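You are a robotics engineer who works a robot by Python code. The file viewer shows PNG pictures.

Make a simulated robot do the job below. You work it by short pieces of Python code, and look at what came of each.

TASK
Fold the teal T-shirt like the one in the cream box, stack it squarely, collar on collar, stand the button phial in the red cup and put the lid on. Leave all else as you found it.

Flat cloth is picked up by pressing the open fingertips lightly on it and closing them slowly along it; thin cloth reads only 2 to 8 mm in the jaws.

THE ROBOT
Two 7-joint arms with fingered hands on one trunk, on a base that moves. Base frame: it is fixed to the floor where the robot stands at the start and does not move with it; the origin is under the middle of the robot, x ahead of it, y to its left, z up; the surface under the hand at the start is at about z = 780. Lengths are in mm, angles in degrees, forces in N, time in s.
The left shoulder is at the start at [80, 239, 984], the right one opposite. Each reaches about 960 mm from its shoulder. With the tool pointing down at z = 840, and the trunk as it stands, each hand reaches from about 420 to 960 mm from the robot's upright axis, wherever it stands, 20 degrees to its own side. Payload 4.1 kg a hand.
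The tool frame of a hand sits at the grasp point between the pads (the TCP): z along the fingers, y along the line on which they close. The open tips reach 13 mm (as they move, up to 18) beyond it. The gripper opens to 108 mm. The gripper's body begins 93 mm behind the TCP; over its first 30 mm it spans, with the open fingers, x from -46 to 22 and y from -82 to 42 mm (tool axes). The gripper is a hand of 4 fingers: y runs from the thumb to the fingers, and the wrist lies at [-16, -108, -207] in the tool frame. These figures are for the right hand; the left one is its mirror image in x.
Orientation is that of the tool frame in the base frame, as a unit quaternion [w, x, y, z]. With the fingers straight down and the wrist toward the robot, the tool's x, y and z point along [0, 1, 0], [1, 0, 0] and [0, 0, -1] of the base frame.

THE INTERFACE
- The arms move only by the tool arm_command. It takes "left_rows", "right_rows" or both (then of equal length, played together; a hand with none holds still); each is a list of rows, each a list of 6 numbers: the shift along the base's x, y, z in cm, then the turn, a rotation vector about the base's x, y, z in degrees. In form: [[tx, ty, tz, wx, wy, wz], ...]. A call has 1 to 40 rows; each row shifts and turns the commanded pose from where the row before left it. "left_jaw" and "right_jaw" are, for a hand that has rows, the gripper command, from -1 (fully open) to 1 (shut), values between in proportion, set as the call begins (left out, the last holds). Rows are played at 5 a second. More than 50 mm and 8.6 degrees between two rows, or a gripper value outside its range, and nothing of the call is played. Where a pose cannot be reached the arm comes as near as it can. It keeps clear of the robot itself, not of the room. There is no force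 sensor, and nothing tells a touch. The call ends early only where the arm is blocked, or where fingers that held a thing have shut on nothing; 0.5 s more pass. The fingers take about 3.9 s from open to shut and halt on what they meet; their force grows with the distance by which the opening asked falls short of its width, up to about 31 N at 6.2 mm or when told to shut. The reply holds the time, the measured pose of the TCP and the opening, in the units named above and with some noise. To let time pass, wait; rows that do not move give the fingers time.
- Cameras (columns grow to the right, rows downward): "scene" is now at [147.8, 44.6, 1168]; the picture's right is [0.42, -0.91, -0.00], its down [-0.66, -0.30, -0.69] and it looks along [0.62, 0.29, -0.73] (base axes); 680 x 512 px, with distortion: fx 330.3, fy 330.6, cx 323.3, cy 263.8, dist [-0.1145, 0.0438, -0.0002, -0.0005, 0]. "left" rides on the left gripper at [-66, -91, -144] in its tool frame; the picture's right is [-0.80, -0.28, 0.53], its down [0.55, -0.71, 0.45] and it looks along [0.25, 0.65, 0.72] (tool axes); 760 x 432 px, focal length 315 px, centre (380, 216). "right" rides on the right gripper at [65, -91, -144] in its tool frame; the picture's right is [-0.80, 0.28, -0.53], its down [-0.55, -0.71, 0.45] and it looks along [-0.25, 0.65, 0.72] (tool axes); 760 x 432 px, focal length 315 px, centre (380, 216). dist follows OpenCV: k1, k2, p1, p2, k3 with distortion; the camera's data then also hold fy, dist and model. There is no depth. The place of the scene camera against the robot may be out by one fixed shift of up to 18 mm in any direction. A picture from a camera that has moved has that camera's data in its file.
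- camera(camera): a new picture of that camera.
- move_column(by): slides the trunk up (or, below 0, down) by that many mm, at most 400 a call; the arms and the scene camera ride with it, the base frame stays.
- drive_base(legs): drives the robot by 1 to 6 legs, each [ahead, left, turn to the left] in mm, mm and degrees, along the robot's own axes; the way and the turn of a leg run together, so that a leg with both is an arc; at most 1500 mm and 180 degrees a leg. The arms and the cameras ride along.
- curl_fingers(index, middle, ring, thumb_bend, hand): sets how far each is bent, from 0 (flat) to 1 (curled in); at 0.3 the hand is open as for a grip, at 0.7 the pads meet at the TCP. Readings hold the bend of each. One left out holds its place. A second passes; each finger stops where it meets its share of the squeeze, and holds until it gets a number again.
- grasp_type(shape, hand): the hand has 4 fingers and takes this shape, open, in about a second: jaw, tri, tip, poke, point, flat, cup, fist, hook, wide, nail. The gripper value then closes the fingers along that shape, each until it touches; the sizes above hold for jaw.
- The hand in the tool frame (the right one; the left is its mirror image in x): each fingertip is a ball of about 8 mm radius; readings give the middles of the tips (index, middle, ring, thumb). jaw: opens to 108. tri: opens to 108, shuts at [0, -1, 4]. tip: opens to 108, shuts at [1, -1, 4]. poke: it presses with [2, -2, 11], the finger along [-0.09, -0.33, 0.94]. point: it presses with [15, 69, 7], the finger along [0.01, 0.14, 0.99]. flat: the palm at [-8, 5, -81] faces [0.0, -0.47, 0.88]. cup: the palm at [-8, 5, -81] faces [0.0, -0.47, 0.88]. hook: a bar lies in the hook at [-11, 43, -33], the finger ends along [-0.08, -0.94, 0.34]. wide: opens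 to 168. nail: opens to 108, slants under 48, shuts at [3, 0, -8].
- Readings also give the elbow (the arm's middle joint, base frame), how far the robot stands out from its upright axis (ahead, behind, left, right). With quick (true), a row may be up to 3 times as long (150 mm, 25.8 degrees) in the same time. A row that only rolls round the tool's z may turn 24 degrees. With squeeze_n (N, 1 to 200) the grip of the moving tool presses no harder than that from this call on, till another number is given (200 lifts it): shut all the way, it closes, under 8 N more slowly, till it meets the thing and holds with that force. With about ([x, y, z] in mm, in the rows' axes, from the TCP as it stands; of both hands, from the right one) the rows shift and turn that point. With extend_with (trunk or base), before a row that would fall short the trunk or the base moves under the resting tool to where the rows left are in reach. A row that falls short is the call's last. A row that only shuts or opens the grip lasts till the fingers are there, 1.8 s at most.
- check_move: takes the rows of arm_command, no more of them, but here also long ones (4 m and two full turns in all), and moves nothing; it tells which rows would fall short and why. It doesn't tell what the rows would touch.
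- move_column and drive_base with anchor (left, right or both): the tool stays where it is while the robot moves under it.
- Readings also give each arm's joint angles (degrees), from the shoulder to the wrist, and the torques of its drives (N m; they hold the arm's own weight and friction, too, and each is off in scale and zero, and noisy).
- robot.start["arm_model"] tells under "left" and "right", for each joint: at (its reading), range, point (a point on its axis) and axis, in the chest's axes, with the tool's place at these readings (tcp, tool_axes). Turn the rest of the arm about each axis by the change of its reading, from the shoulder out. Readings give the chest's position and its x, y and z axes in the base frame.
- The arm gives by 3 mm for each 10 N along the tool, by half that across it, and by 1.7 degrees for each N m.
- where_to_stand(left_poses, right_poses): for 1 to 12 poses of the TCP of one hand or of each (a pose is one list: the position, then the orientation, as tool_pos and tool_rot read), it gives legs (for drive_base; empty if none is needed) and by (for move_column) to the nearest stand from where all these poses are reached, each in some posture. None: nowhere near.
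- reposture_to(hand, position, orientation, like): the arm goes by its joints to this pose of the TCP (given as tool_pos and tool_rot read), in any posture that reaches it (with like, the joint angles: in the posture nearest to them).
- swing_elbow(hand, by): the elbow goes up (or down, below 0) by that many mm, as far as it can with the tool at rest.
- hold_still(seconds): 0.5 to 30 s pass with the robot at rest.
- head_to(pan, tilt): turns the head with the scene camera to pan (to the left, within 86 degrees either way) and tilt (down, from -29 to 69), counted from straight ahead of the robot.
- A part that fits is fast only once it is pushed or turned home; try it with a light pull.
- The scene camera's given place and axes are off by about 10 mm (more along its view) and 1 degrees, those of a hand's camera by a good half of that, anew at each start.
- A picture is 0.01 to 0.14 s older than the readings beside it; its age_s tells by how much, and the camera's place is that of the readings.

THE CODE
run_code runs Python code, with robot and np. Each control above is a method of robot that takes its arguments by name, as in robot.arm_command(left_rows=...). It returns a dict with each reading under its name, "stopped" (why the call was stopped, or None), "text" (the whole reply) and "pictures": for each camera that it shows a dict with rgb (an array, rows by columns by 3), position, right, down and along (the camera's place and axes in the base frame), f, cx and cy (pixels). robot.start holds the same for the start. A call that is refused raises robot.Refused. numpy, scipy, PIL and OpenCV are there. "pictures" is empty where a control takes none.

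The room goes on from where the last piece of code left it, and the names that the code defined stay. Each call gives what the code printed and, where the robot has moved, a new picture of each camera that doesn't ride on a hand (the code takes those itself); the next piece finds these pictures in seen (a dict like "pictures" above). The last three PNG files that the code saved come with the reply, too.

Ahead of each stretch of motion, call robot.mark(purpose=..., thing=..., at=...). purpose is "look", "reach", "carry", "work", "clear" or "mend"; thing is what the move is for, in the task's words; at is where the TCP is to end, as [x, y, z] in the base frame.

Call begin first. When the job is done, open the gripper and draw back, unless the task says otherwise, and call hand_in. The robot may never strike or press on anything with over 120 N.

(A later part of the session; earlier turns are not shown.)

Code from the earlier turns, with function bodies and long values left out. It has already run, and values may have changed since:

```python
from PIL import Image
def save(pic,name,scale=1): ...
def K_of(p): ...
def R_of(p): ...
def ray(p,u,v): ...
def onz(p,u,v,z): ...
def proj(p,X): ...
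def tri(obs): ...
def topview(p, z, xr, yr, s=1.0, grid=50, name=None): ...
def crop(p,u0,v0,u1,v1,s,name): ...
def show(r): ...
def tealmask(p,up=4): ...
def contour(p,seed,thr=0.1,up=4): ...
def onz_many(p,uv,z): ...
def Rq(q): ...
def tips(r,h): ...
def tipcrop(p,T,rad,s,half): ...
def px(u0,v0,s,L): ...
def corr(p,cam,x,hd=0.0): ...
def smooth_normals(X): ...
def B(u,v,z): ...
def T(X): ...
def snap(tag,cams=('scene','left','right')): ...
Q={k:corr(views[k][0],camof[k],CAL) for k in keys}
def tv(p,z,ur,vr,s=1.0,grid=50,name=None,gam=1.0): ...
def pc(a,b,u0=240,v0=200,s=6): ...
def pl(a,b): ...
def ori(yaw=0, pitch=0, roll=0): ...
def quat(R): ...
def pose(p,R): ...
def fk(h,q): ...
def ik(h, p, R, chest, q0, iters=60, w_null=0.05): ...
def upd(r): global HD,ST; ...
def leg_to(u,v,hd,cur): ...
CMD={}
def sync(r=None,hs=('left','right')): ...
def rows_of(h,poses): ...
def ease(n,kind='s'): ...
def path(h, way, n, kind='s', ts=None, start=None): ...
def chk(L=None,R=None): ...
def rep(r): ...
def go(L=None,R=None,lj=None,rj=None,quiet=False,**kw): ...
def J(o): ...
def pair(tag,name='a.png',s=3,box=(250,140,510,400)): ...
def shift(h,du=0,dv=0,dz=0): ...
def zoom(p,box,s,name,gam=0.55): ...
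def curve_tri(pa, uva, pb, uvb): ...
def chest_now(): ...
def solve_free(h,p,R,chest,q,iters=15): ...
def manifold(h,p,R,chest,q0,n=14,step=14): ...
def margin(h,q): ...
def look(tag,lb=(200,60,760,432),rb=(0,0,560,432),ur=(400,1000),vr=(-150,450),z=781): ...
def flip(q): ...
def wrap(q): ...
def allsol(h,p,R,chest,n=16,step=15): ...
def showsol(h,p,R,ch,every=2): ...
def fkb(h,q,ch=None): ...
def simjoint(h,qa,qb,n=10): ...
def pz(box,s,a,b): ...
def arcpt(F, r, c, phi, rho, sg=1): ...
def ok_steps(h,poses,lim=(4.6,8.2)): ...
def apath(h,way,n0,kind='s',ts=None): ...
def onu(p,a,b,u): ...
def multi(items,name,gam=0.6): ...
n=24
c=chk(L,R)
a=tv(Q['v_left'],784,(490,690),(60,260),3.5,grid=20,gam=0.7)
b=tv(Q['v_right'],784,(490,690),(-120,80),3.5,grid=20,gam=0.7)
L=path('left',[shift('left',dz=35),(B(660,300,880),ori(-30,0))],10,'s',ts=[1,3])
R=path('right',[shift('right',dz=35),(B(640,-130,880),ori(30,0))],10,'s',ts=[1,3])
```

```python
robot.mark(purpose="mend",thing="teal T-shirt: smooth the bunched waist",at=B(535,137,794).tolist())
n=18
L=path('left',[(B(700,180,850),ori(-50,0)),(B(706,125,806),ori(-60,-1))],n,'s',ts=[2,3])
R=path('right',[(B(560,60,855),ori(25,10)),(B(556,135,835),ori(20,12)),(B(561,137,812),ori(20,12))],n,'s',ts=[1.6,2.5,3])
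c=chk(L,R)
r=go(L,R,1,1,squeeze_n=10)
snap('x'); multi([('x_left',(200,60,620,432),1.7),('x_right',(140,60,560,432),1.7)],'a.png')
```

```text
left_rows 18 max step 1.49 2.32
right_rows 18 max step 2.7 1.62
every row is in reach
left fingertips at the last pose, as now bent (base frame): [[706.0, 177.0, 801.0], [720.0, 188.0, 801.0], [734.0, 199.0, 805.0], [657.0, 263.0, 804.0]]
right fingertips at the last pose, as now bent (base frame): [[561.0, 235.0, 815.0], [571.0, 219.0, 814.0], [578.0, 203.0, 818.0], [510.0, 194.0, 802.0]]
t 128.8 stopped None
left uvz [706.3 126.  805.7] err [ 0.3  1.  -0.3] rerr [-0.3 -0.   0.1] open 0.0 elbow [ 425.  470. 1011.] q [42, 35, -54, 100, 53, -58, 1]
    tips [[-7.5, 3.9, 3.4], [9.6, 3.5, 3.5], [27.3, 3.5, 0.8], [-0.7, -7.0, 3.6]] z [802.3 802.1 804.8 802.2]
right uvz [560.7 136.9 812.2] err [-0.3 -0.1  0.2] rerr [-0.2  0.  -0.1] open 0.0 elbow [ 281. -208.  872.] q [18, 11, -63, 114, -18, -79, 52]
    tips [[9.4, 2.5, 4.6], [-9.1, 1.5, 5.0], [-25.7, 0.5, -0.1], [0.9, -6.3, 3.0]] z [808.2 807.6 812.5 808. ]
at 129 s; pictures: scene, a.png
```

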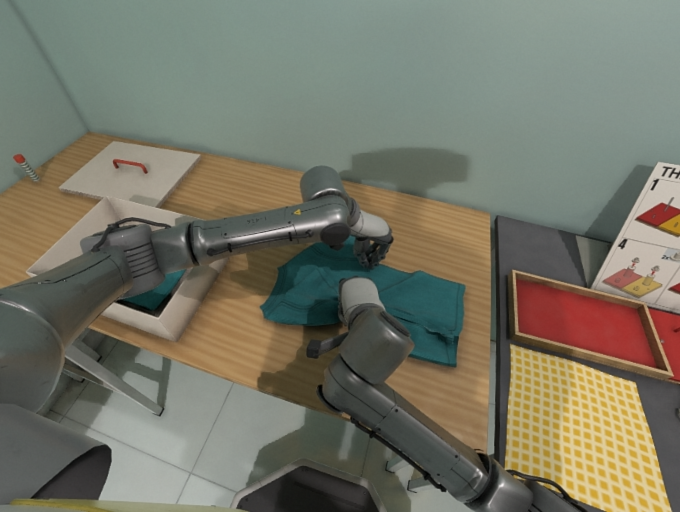

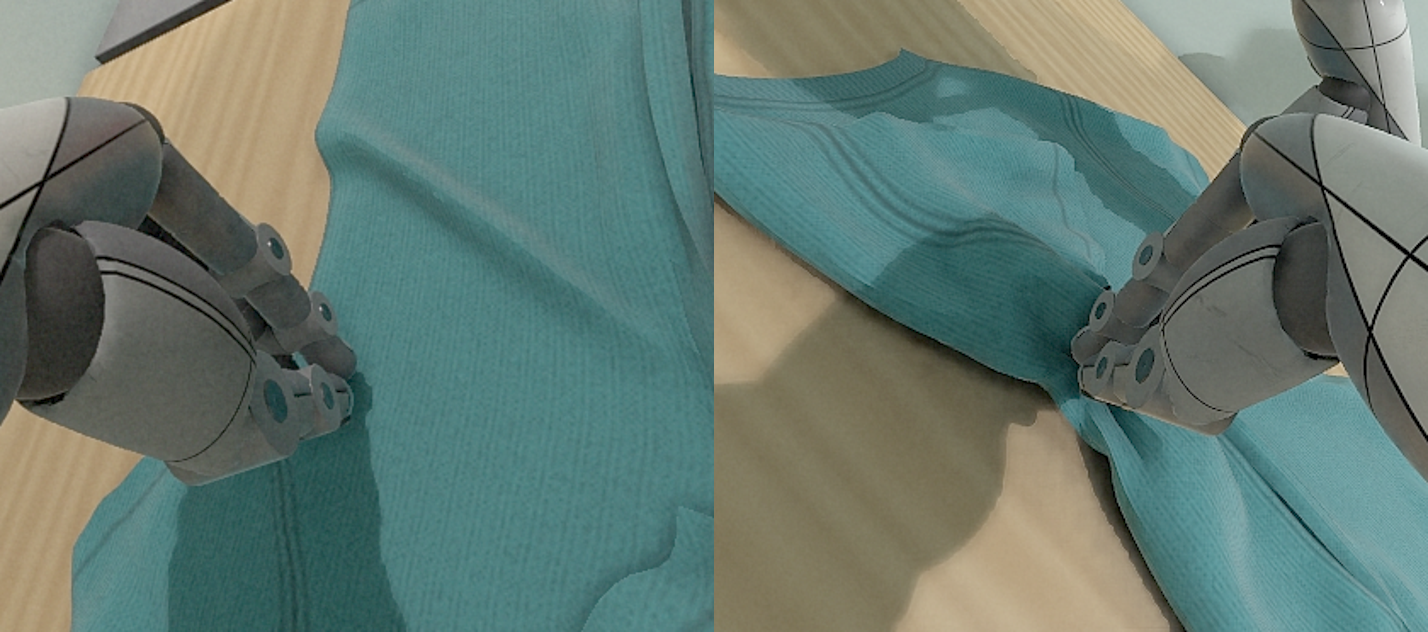

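```python
L=path('left',[(B(706,125,792.3),ori(-60,-1))],3,'out'); R=path('right',[(B(562,137,793.3),ori(20,12))],3,'out')
r=go(L,R)
L=path('left',[shift('left',du=32,dv=6)],8,'s'); R=path('right',[shift('right',du=-30,dv=2)],8,'s')
r=go(L,R)
snap('x'); multi([('x_left',(200,60,620,432),1.7),('x_right',(140,60,560,432),1.7)],'a.png')
tv(Q['x_scene'],783,(450,900),(-150,400),2.4,name='c.png',gam=0.7)
```

```text
t 132.2 stopped None
left uvz [705.5 125.2 793.8] err [-0.5  0.2  1.5] rerr [-0.4 -0.1  0.1] open 0.0 elbow [ 423.  468. 1006.] q [41, 34, -55, 98, 53, -57, 1]
    tips [[-8.7, 3.2, 5.1], [9.2, 0.7, 3.3], [27.0, 1.5, 0.7], [-0.5, -6.1, 2.6]] z [788.7 790.5 793.  791.3]
right uvz [561.5 137.4 796.4] err [-0.5  0.4  3.1] rerr [-0.2 -0.1 -0.1] open 0.0 elbow [ 276. -211.  871.] q [17, 11, -63, 111, -18, -76, 52]
    tips [[8.6, 3.1, 4.1], [-10.2, -0.3, 2.5], [-25.7, 0.5, -0.1], [1.6, -5.0, 3.1]] z [793.  793.9 796.7 792.3]
t 134.3 stopped None
left uvz [737.4 131.5 793.7] err [-0.6  0.5  1.4] rerr [-0.3  0.1  0.1] open 0.0 elbow [ 438.  456. 1016.] q [44, 33, -54, 92, 57, -55, -4]
    tips [[-9.3, 2.9, 5.5], [9.2, 1.4, 3.7], [27.7, -0.2, 0.7], [-0.5, -6.1, 2.6]] z [788.2 789.9 792.9 791.2]
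right uvz [532.9 138.9 795.6] err [ 0.9 -0.1  2.3] rerr [-0.3 -0.2  0. ] open 0.0 elbow [ 259. -213.  865.] q [14, 11, -66, 114, -22, -78, 53]
    tips [[10.4, 3.2, 5.2], [-10.2, -0.3, 2.5], [-25.7, 0.5, -0.1], [1.6, -5.0, 3.1]] z [791.1 793.2 796.  791.5]
at 134 s; pictures: scene, a.png, c.png
```

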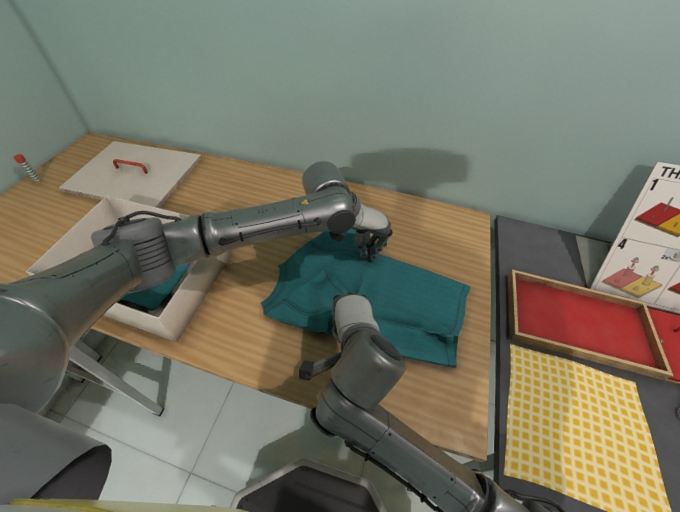

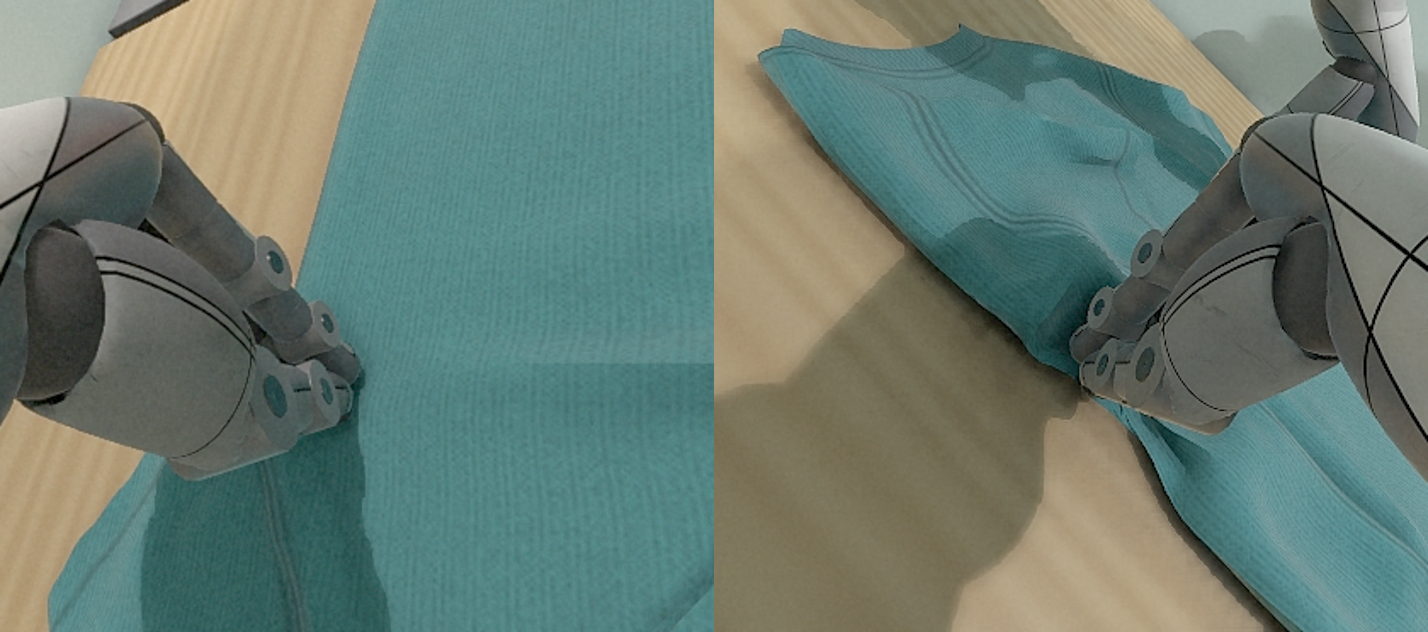

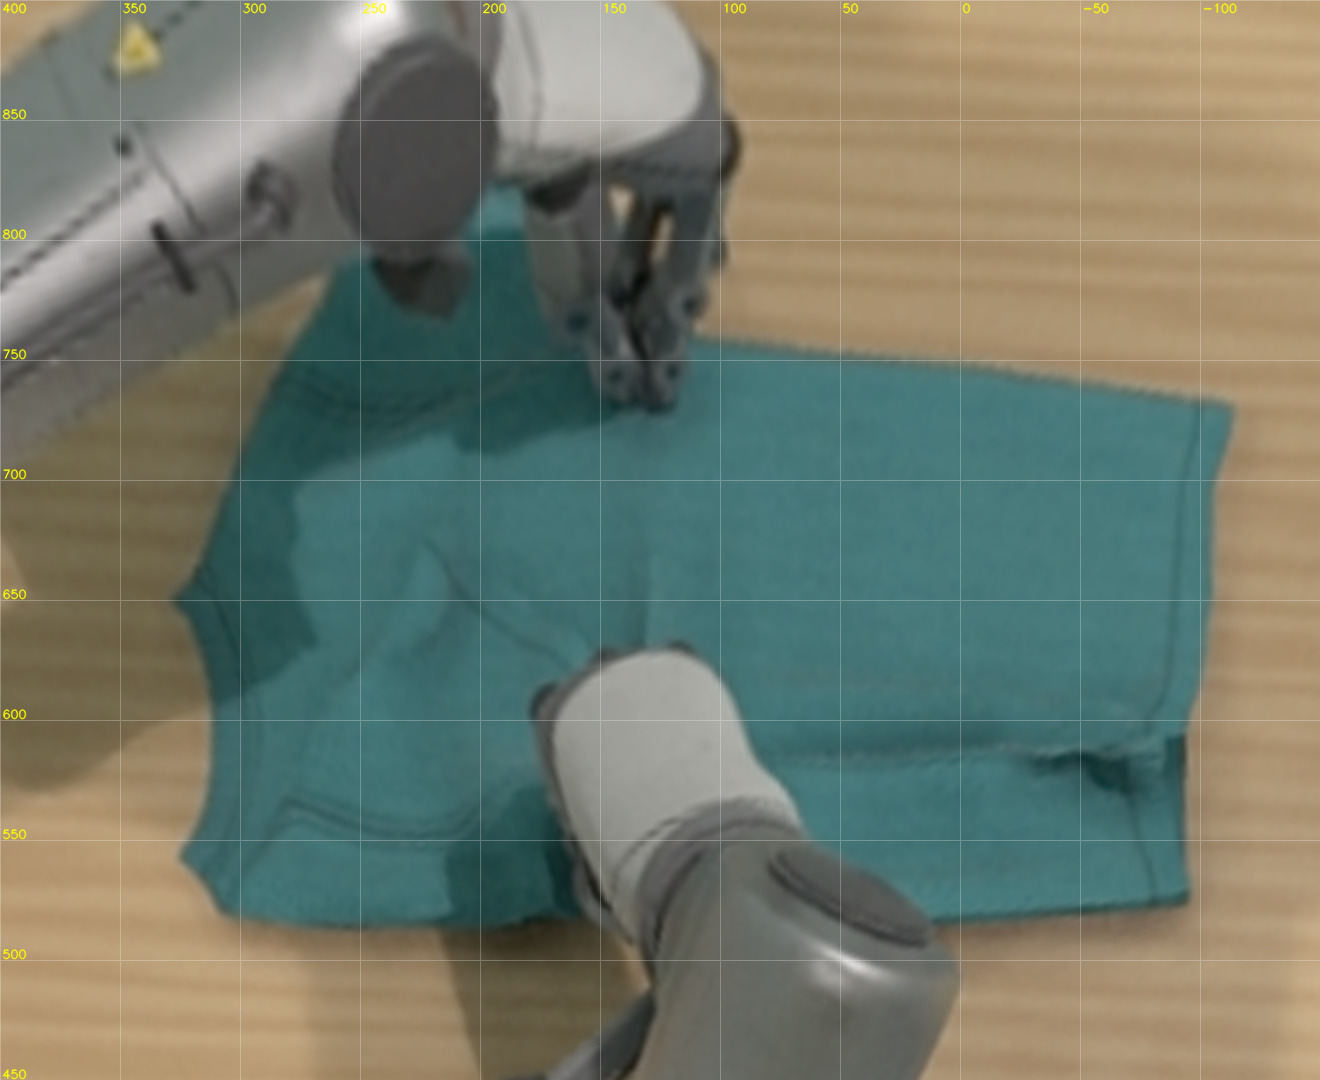

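```python
robot.mark(purpose="mend",thing="teal T-shirt: smooth the hem and slide its near fold out",at=B(522,-55,794).tolist())
n=14
L=path('left',[(B(737,120,815),ori(-60,-1)),(B(716,-45,815),ori(-60,-1)),(B(712,-62,792.3),ori(-60,-1))],n,'s',ts=[0.7,3,3.9])
R=path('right',[(B(536,125,822),ori(20,12)),(B(553,-38,825),ori(15,10)),(B(556,-52,793.6),ori(15,10))],n,'s',ts=[0.7,3,3.9])
c=chk(L,R)
if 'every row' in c['text']:
    r=go(L,R)
    L=path('left',[shift('left',du=21,dv=2)],8,'s'); R=path('right',[shift('right',du=-32,dv=-3)],8,'s')
    r=go(L,R)
    snap('x'); multi([('x_left',(200,60,620,432),1.7),('x_right',(140,60,560,432),1.7)],'a.png')
    tv(Q['x_scene'],783,(450,900),(-150,400),2.4,name='c.png',gam=0.7)
```

```text
left_rows 14 max step 3.65 0.0
right_rows 14 max step 3.6 0.91
every row is in reach
left fingertips at the last pose, as now bent (base frame): [[709.0, 29.0, 788.0], [722.0, 41.0, 789.0], [735.0, 53.0, 792.0], [709.0, 40.0, 790.0]]
right fingertips at the last pose, as now bent (base frame): [[558.0, 35.0, 789.0], [563.0, 15.0, 791.0], [569.0, -1.0, 793.0], [553.0, 24.0, 790.0]]
t 137.6 stopped None
left uvz [711.9 -63.2 793.9] err [-0.1 -1.2  1.6] rerr [-0.1 -0.1  0.1] open 0.0 elbow [ 466.  311. 1001.] q [50, 12, -60, 80, 43, -57, 10]
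    tips [[-9.3, 2.9, 5.5], [10.3, 0.8, 4.1], [26.5, 1.1, 0.5], [-2.1, -7.0, 3.0]] z [788.4 789.8 793.4 791. ]
right uvz [556.1 -53.3 795.9] err [ 0.1 -1.3  2.3] rerr [ 0.  -0.2  0.2] open 0.0 elbow [ 211. -358.  902.] q [6, 33, -51, 127, -9, -70, 49]
    tips [[10.4, 3.2, 5.2], [-8.2, 0.2, 2.8], [-25.7, 0.5, -0.1], [2.7, -4.9, 1.4]] z [791.3 793.2 796.1 793.7]
t 139.8 stopped None
left uvz [732.4 -61.1 793.9] err [-0.6 -1.1  1.6] rerr [-0.2  0.1  0.1] open 0.0 elbow [ 474.  303. 1011.] q [52, 11, -60, 76, 46, -56, 7]
    tips [[-8.3, 2.8, 4.1], [10.3, 0.8, 4.1], [26.5, 1.1, 0.5], [-2.1, -5.1, 2.6]] z [789.8 789.8 793.3 791.4]
right uvz [525.5 -56.5 795.8] err [ 1.5 -1.5  2.2] rerr [-0.  -0.3  0.2] open 0.0 elbow [ 182. -362.  900.] q [2, 34, -52, 130, -13, -70, 50]
    tips [[11.3, 3.8, 5.5], [-9.0, 0.9, 4.6], [-25.7, 0.5, -0.1], [1.9, -3.2, 1.7]] z [791.  791.5 796.  793.6]
at 140 s; pictures: scene, a.png, c.png
```

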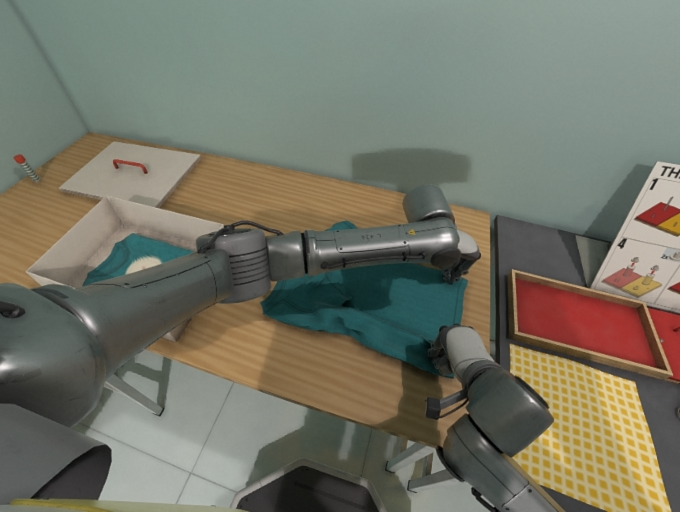

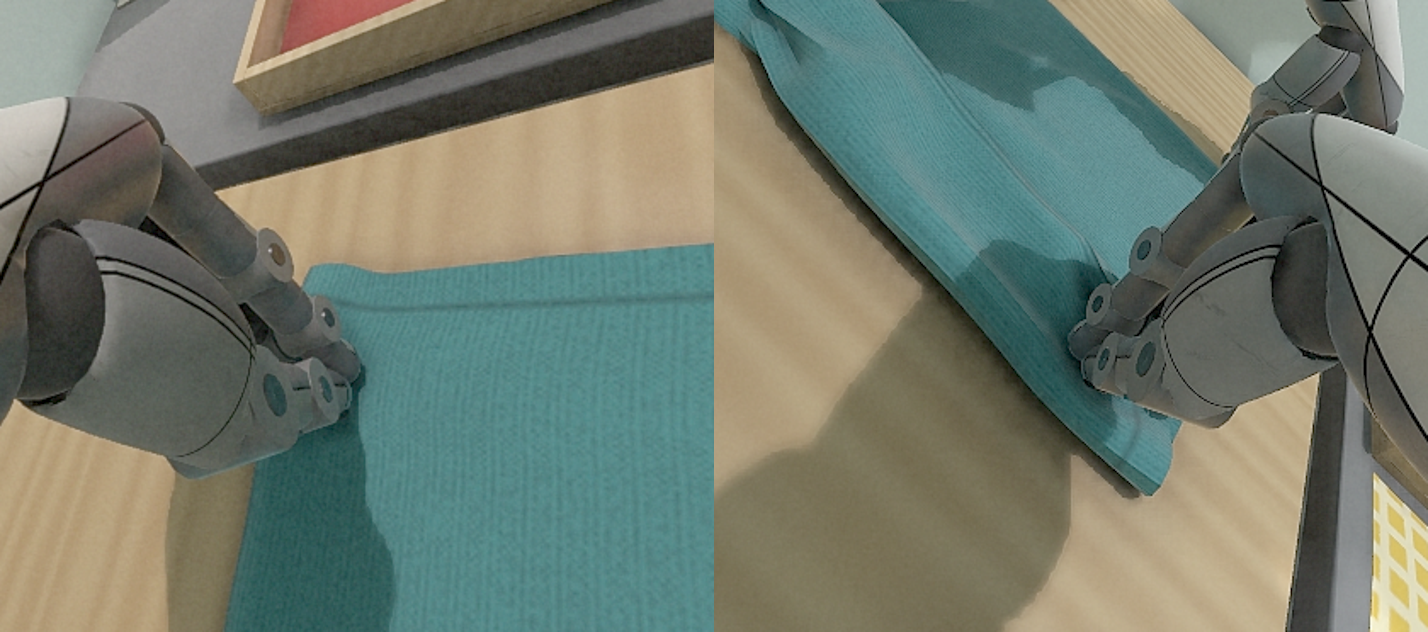

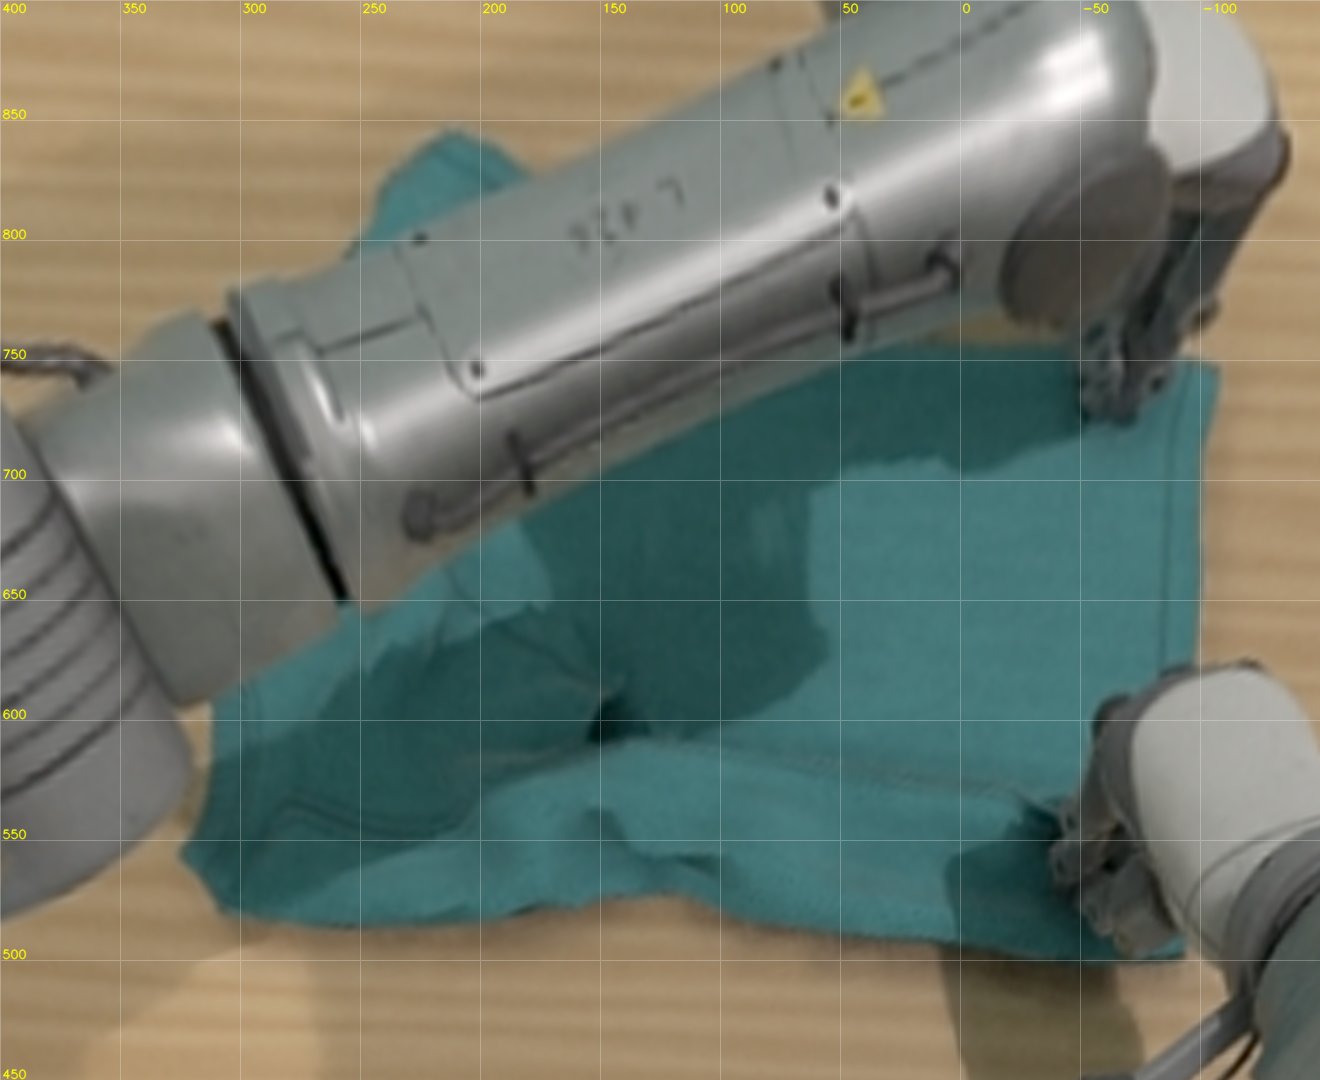

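```python
robot.mark(purpose="mend",thing="teal T-shirt: smooth the near fold at the waist",at=B(545,135,794).tolist())
n=13
L=path('left',[(B(733,-50,815),ori(-60,-1)),(B(735,115,818),ori(-60,-1)),(B(736,132,805),ori(-60,-1))],n,'s',ts=[0.7,3,3.6])
R=path('right',[(B(527,-45,825),ori(15,10)),(B(562,100,840),ori(20,10)),(B(568,125,835),ori(20,10))],n,'s',ts=[0.7,3,3.6])
r=go(L,R)
snap('y'); zoom(Q['y_right'],(140,100,500,432),3.3,'a.png',0.6); zoom(Q['y_left'],(400,100,760,432),3.3,'b.png',0.6)
tv(Q['y_scene'],783,(450,900),(-150,400),2.4,name='c.png',gam=0.7)
```

```text
t 143.0 stopped None
left uvz [735.8 132.1 804.9] err [-0.2  0.1 -0.1] rerr [-0.3 -0.   0.1] open 0.0 elbow [ 439.  461. 1021.] q [45, 34, -54, 94, 57, -56, -3]
    tips [[-10.0, 5.0, 4.4], [10.5, 2.2, 3.4], [27.3, 3.8, -0.3], [-1.8, -4.8, 2.3]] z [800.5 801.5 805.1 802.7]
right uvz [568.5 124.7 834.9] err [ 0.5 -0.3 -0.1] rerr [-0.2 -0.1 -0.3] open 0.0 elbow [ 300. -212.  880.] q [20, 12, -61, 117, -13, -84, 50]
    tips [[9.8, 5.0, 5.1], [-9.7, 2.2, 2.8], [-27.2, 3.8, -0.8], [1.8, -4.9, 1.8]] z [830.7 832.6 836.5 832.3]
at 143 s; pictures: scene, a.png, b.png, c.png
```

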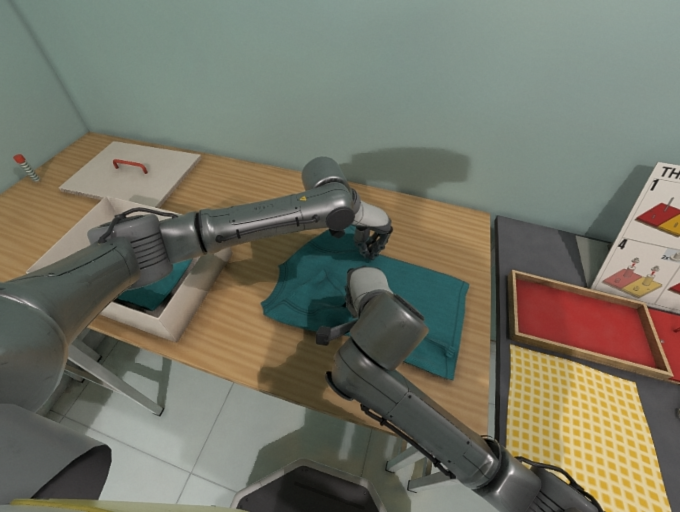

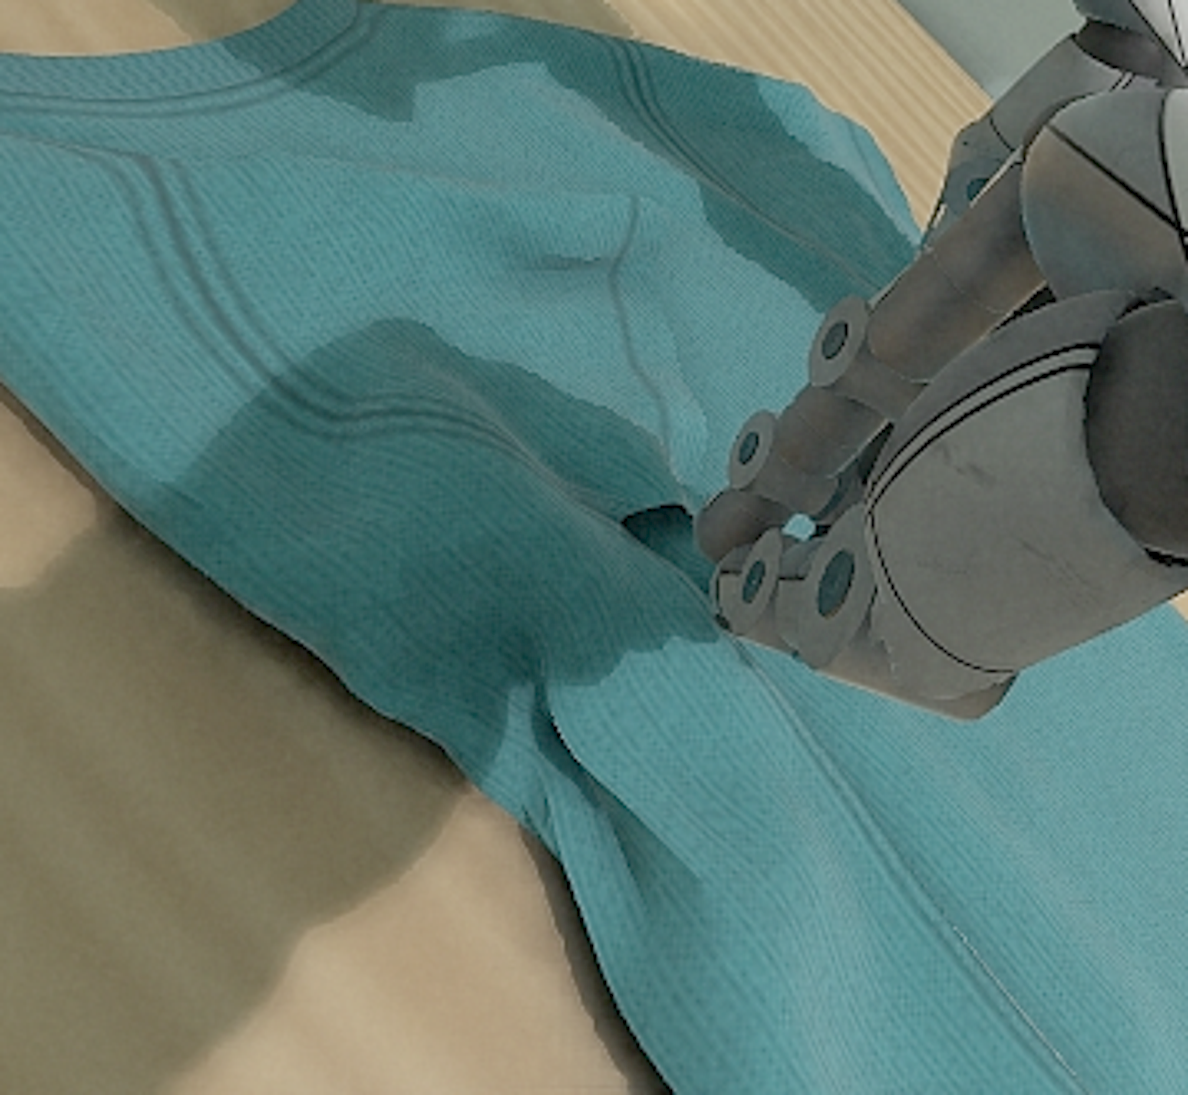

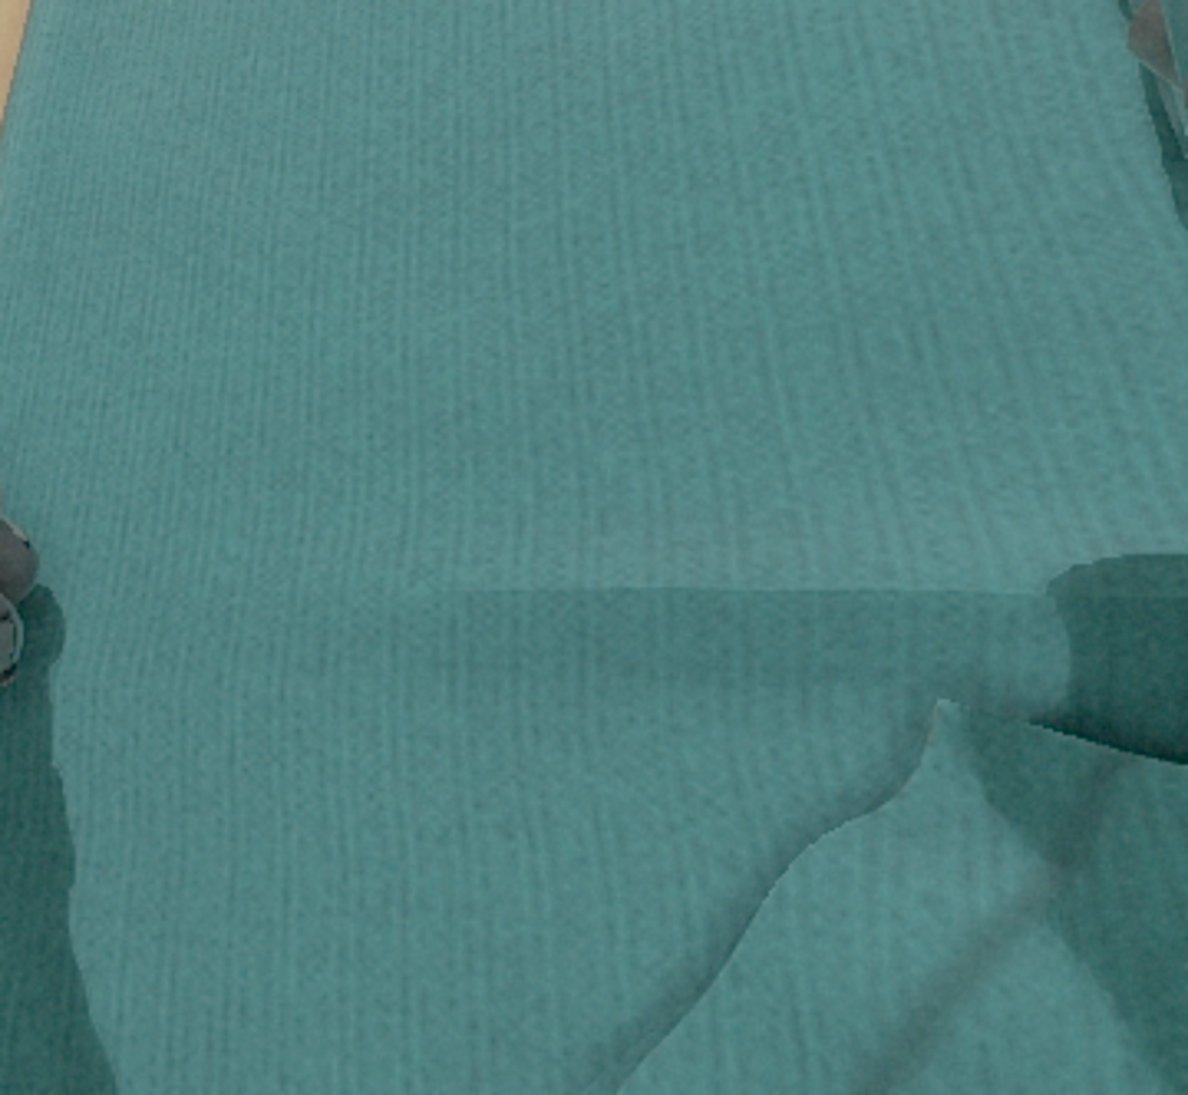

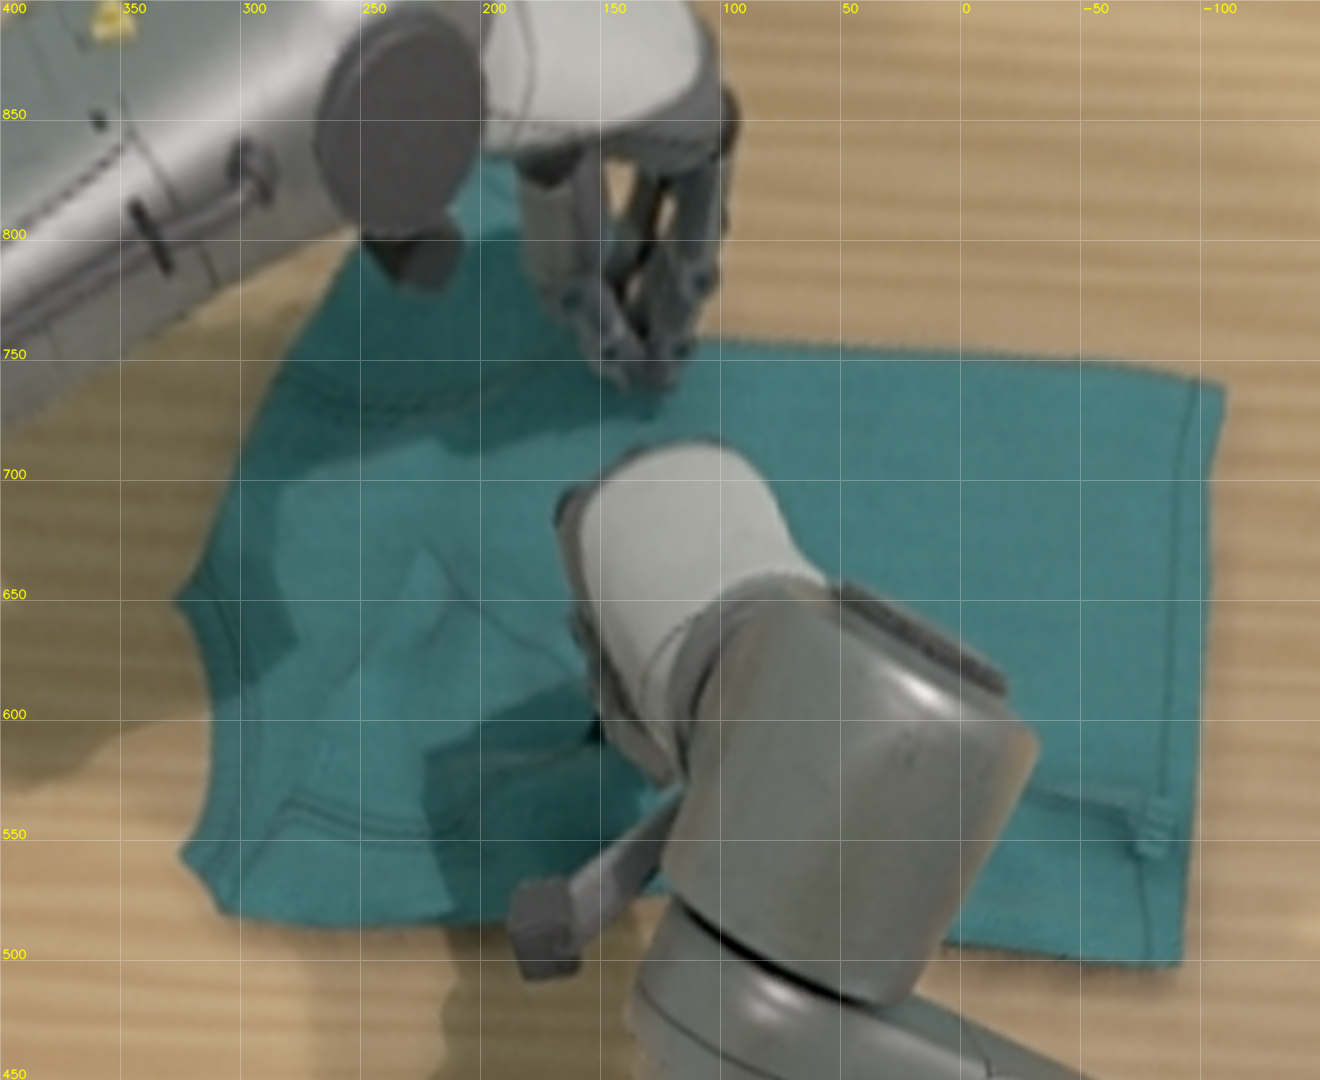

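```python
L=path('left',[(B(736,132,792.3),ori(-60,-1))],5,'s'); R=path('right',[(B(566,136,815),ori(20,10)),(B(556,138,794.3),ori(20,10))],5,'s')
r=go(L,R,quiet=True)
L=[CMD['left']]*7; R=path('right',[shift('right',du=-27)],7,'s')
r=go(L,R)
L=path('left',[shift('left',dz=20),(B(790,230,860),ori(-70,-1))],10,'s',ts=[1,3]); R=path('right',[shift('right',dz=30),(B(640,-40,865),ori(50,0))],10,'s',ts=[1,3.5])
r=go(L,R,J(38),J(38))
look('z',lb=(200,0,760,432),rb=(0,0,560,432),ur=(450,900),vr=(-150,400),z=783)
```

```text
t 146.4 stopped None
left uvz [736.3 131.9 794. ] err [ 0.3 -0.1  1.7] rerr [-0.4  0.1  0.1] open 0.0 elbow [ 438.  458. 1017.] q [44, 33, -54, 92, 57, -55, -4]
    tips [[-10.0, 3.8, 4.4], [11.7, 0.6, 4.2], [27.5, 0.5, 1.0], [-2.5, -4.3, 3.0]] z [789.6 789.7 792.9 791.1]
right uvz [529.6 137.9 796.5] err [ 0.6 -0.1  2.2] rerr [-0.1 -0.4 -0.3] open 0.0 elbow [ 279. -221.  873.] q [18, 13, -68, 115, -19, -81, 56]
    tips [[10.3, 4.1, 5.0], [-10.0, 0.1, 3.9], [-26.6, -0.5, -1.0], [2.4, -3.2, 1.6]] z [792.3 792.7 797.5 794.3]
t 149.7 stopped None
left uvz [790.6 229.5 861.4] err [ 0.6 -0.5  1.4] rerr [-0.  -0.1  0.2] open 36.7 elbow [ 461.  494. 1083.] q [52, 41, -48, 83, 82, -62, -31]
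    tips [[-9.7, 27.1, 4.0], [10.0, 27.0, 4.1], [27.1, 26.6, 0.1], [2.6, -27.0, 2.9]] z [856.9 856.9 860.9 858.9]
right uvz [640.4 -41.  864.4] err [ 0.4 -1.  -0.6] rerr [-0.1  0.   0.1] open 36.7 elbow [ 370. -398. 1011.] q [33, 44, -48, 121, 44, -67, 18]
    tips [[8.6, 25.6, 4.4], [-9.9, 26.4, 4.3], [-27.6, 26.3, -0.3], [-1.7, -28.3, 2.9]] z [859.9 860.1 864.7 861.6]
at 150 s; pictures: scene, a.png, b.png, c.png
```

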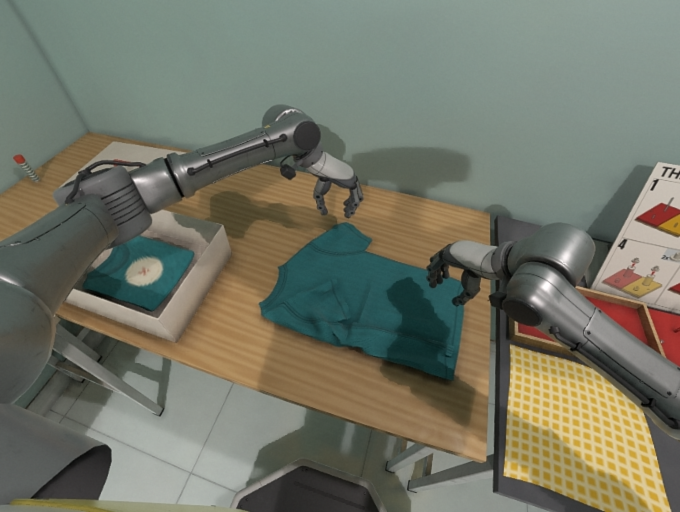

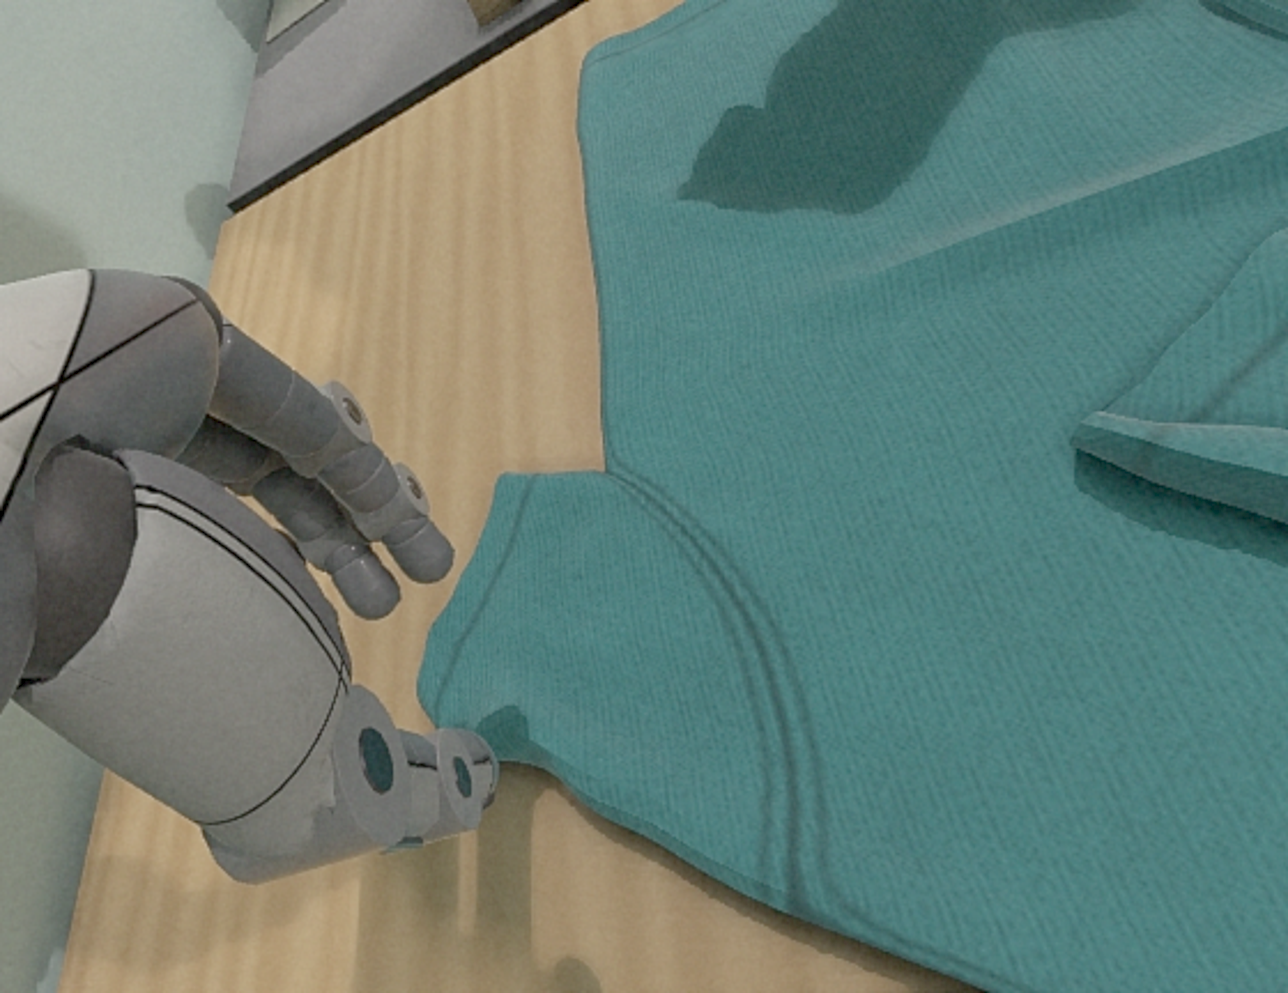

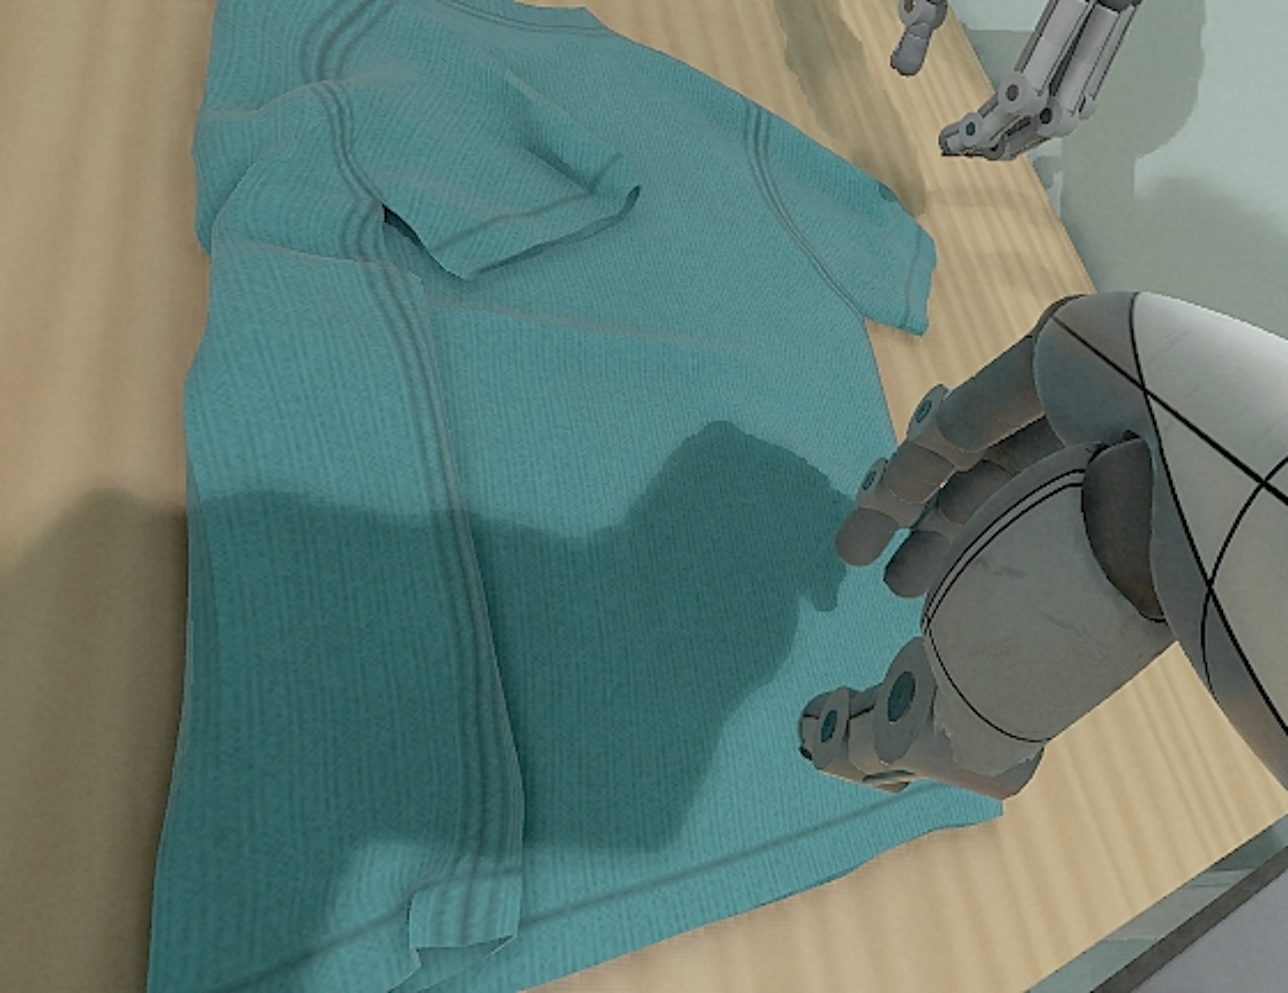

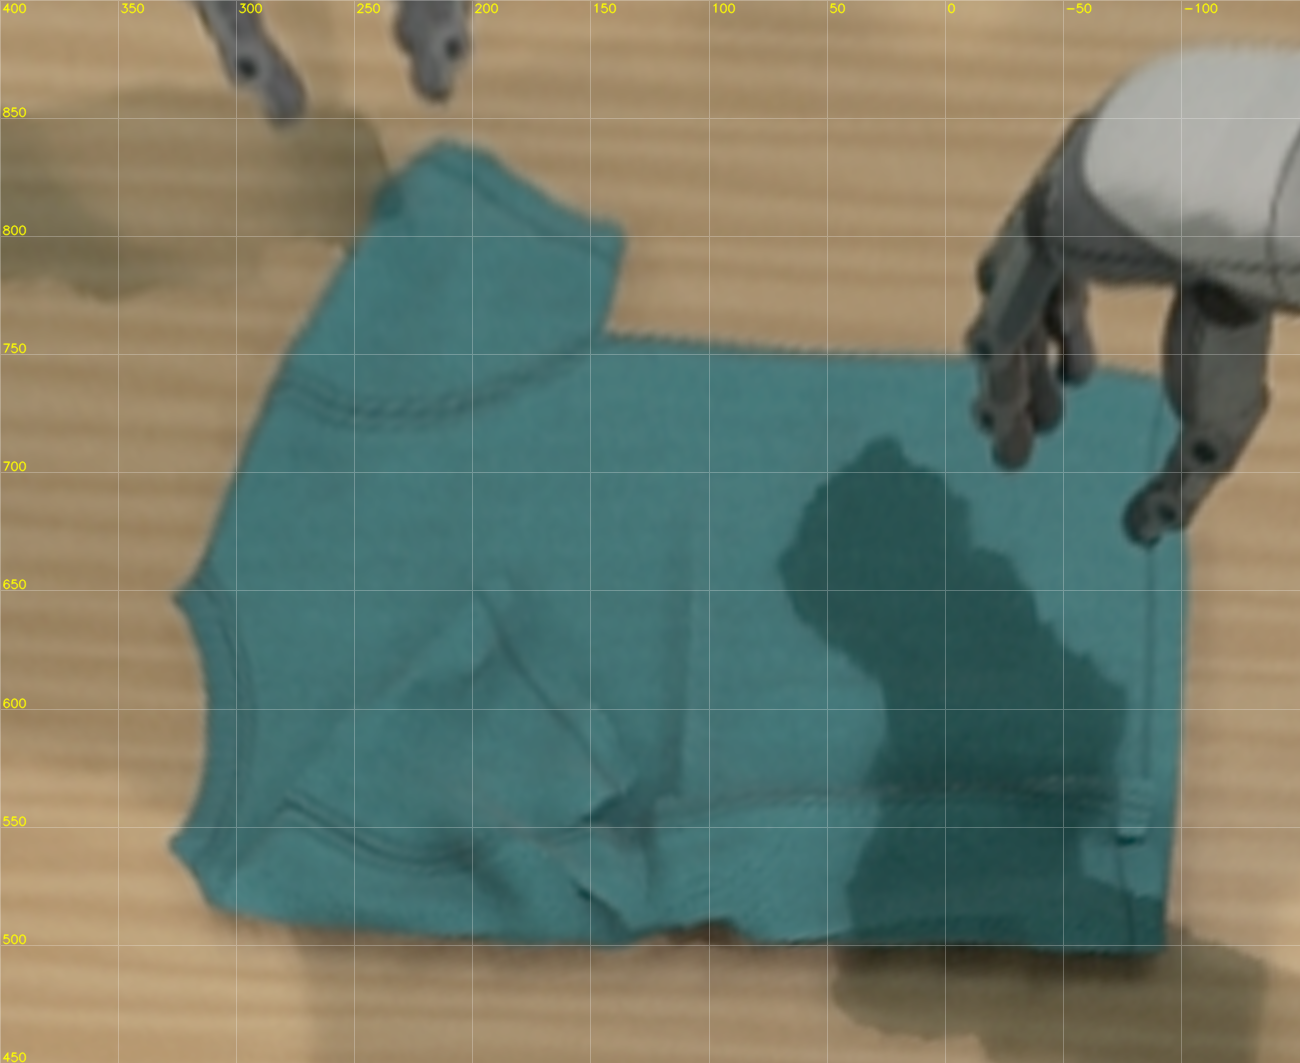

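```python
snap('r0',['scene','left','right'])
tv(Q['r0_scene'],781,(440,900),(-180,400),2,50,'c.png',1.0)
save(Q['r0_scene']['rgb'],'a.png') if False else None
import inspect
```

```text
at 150 s; pictures: c.png
```

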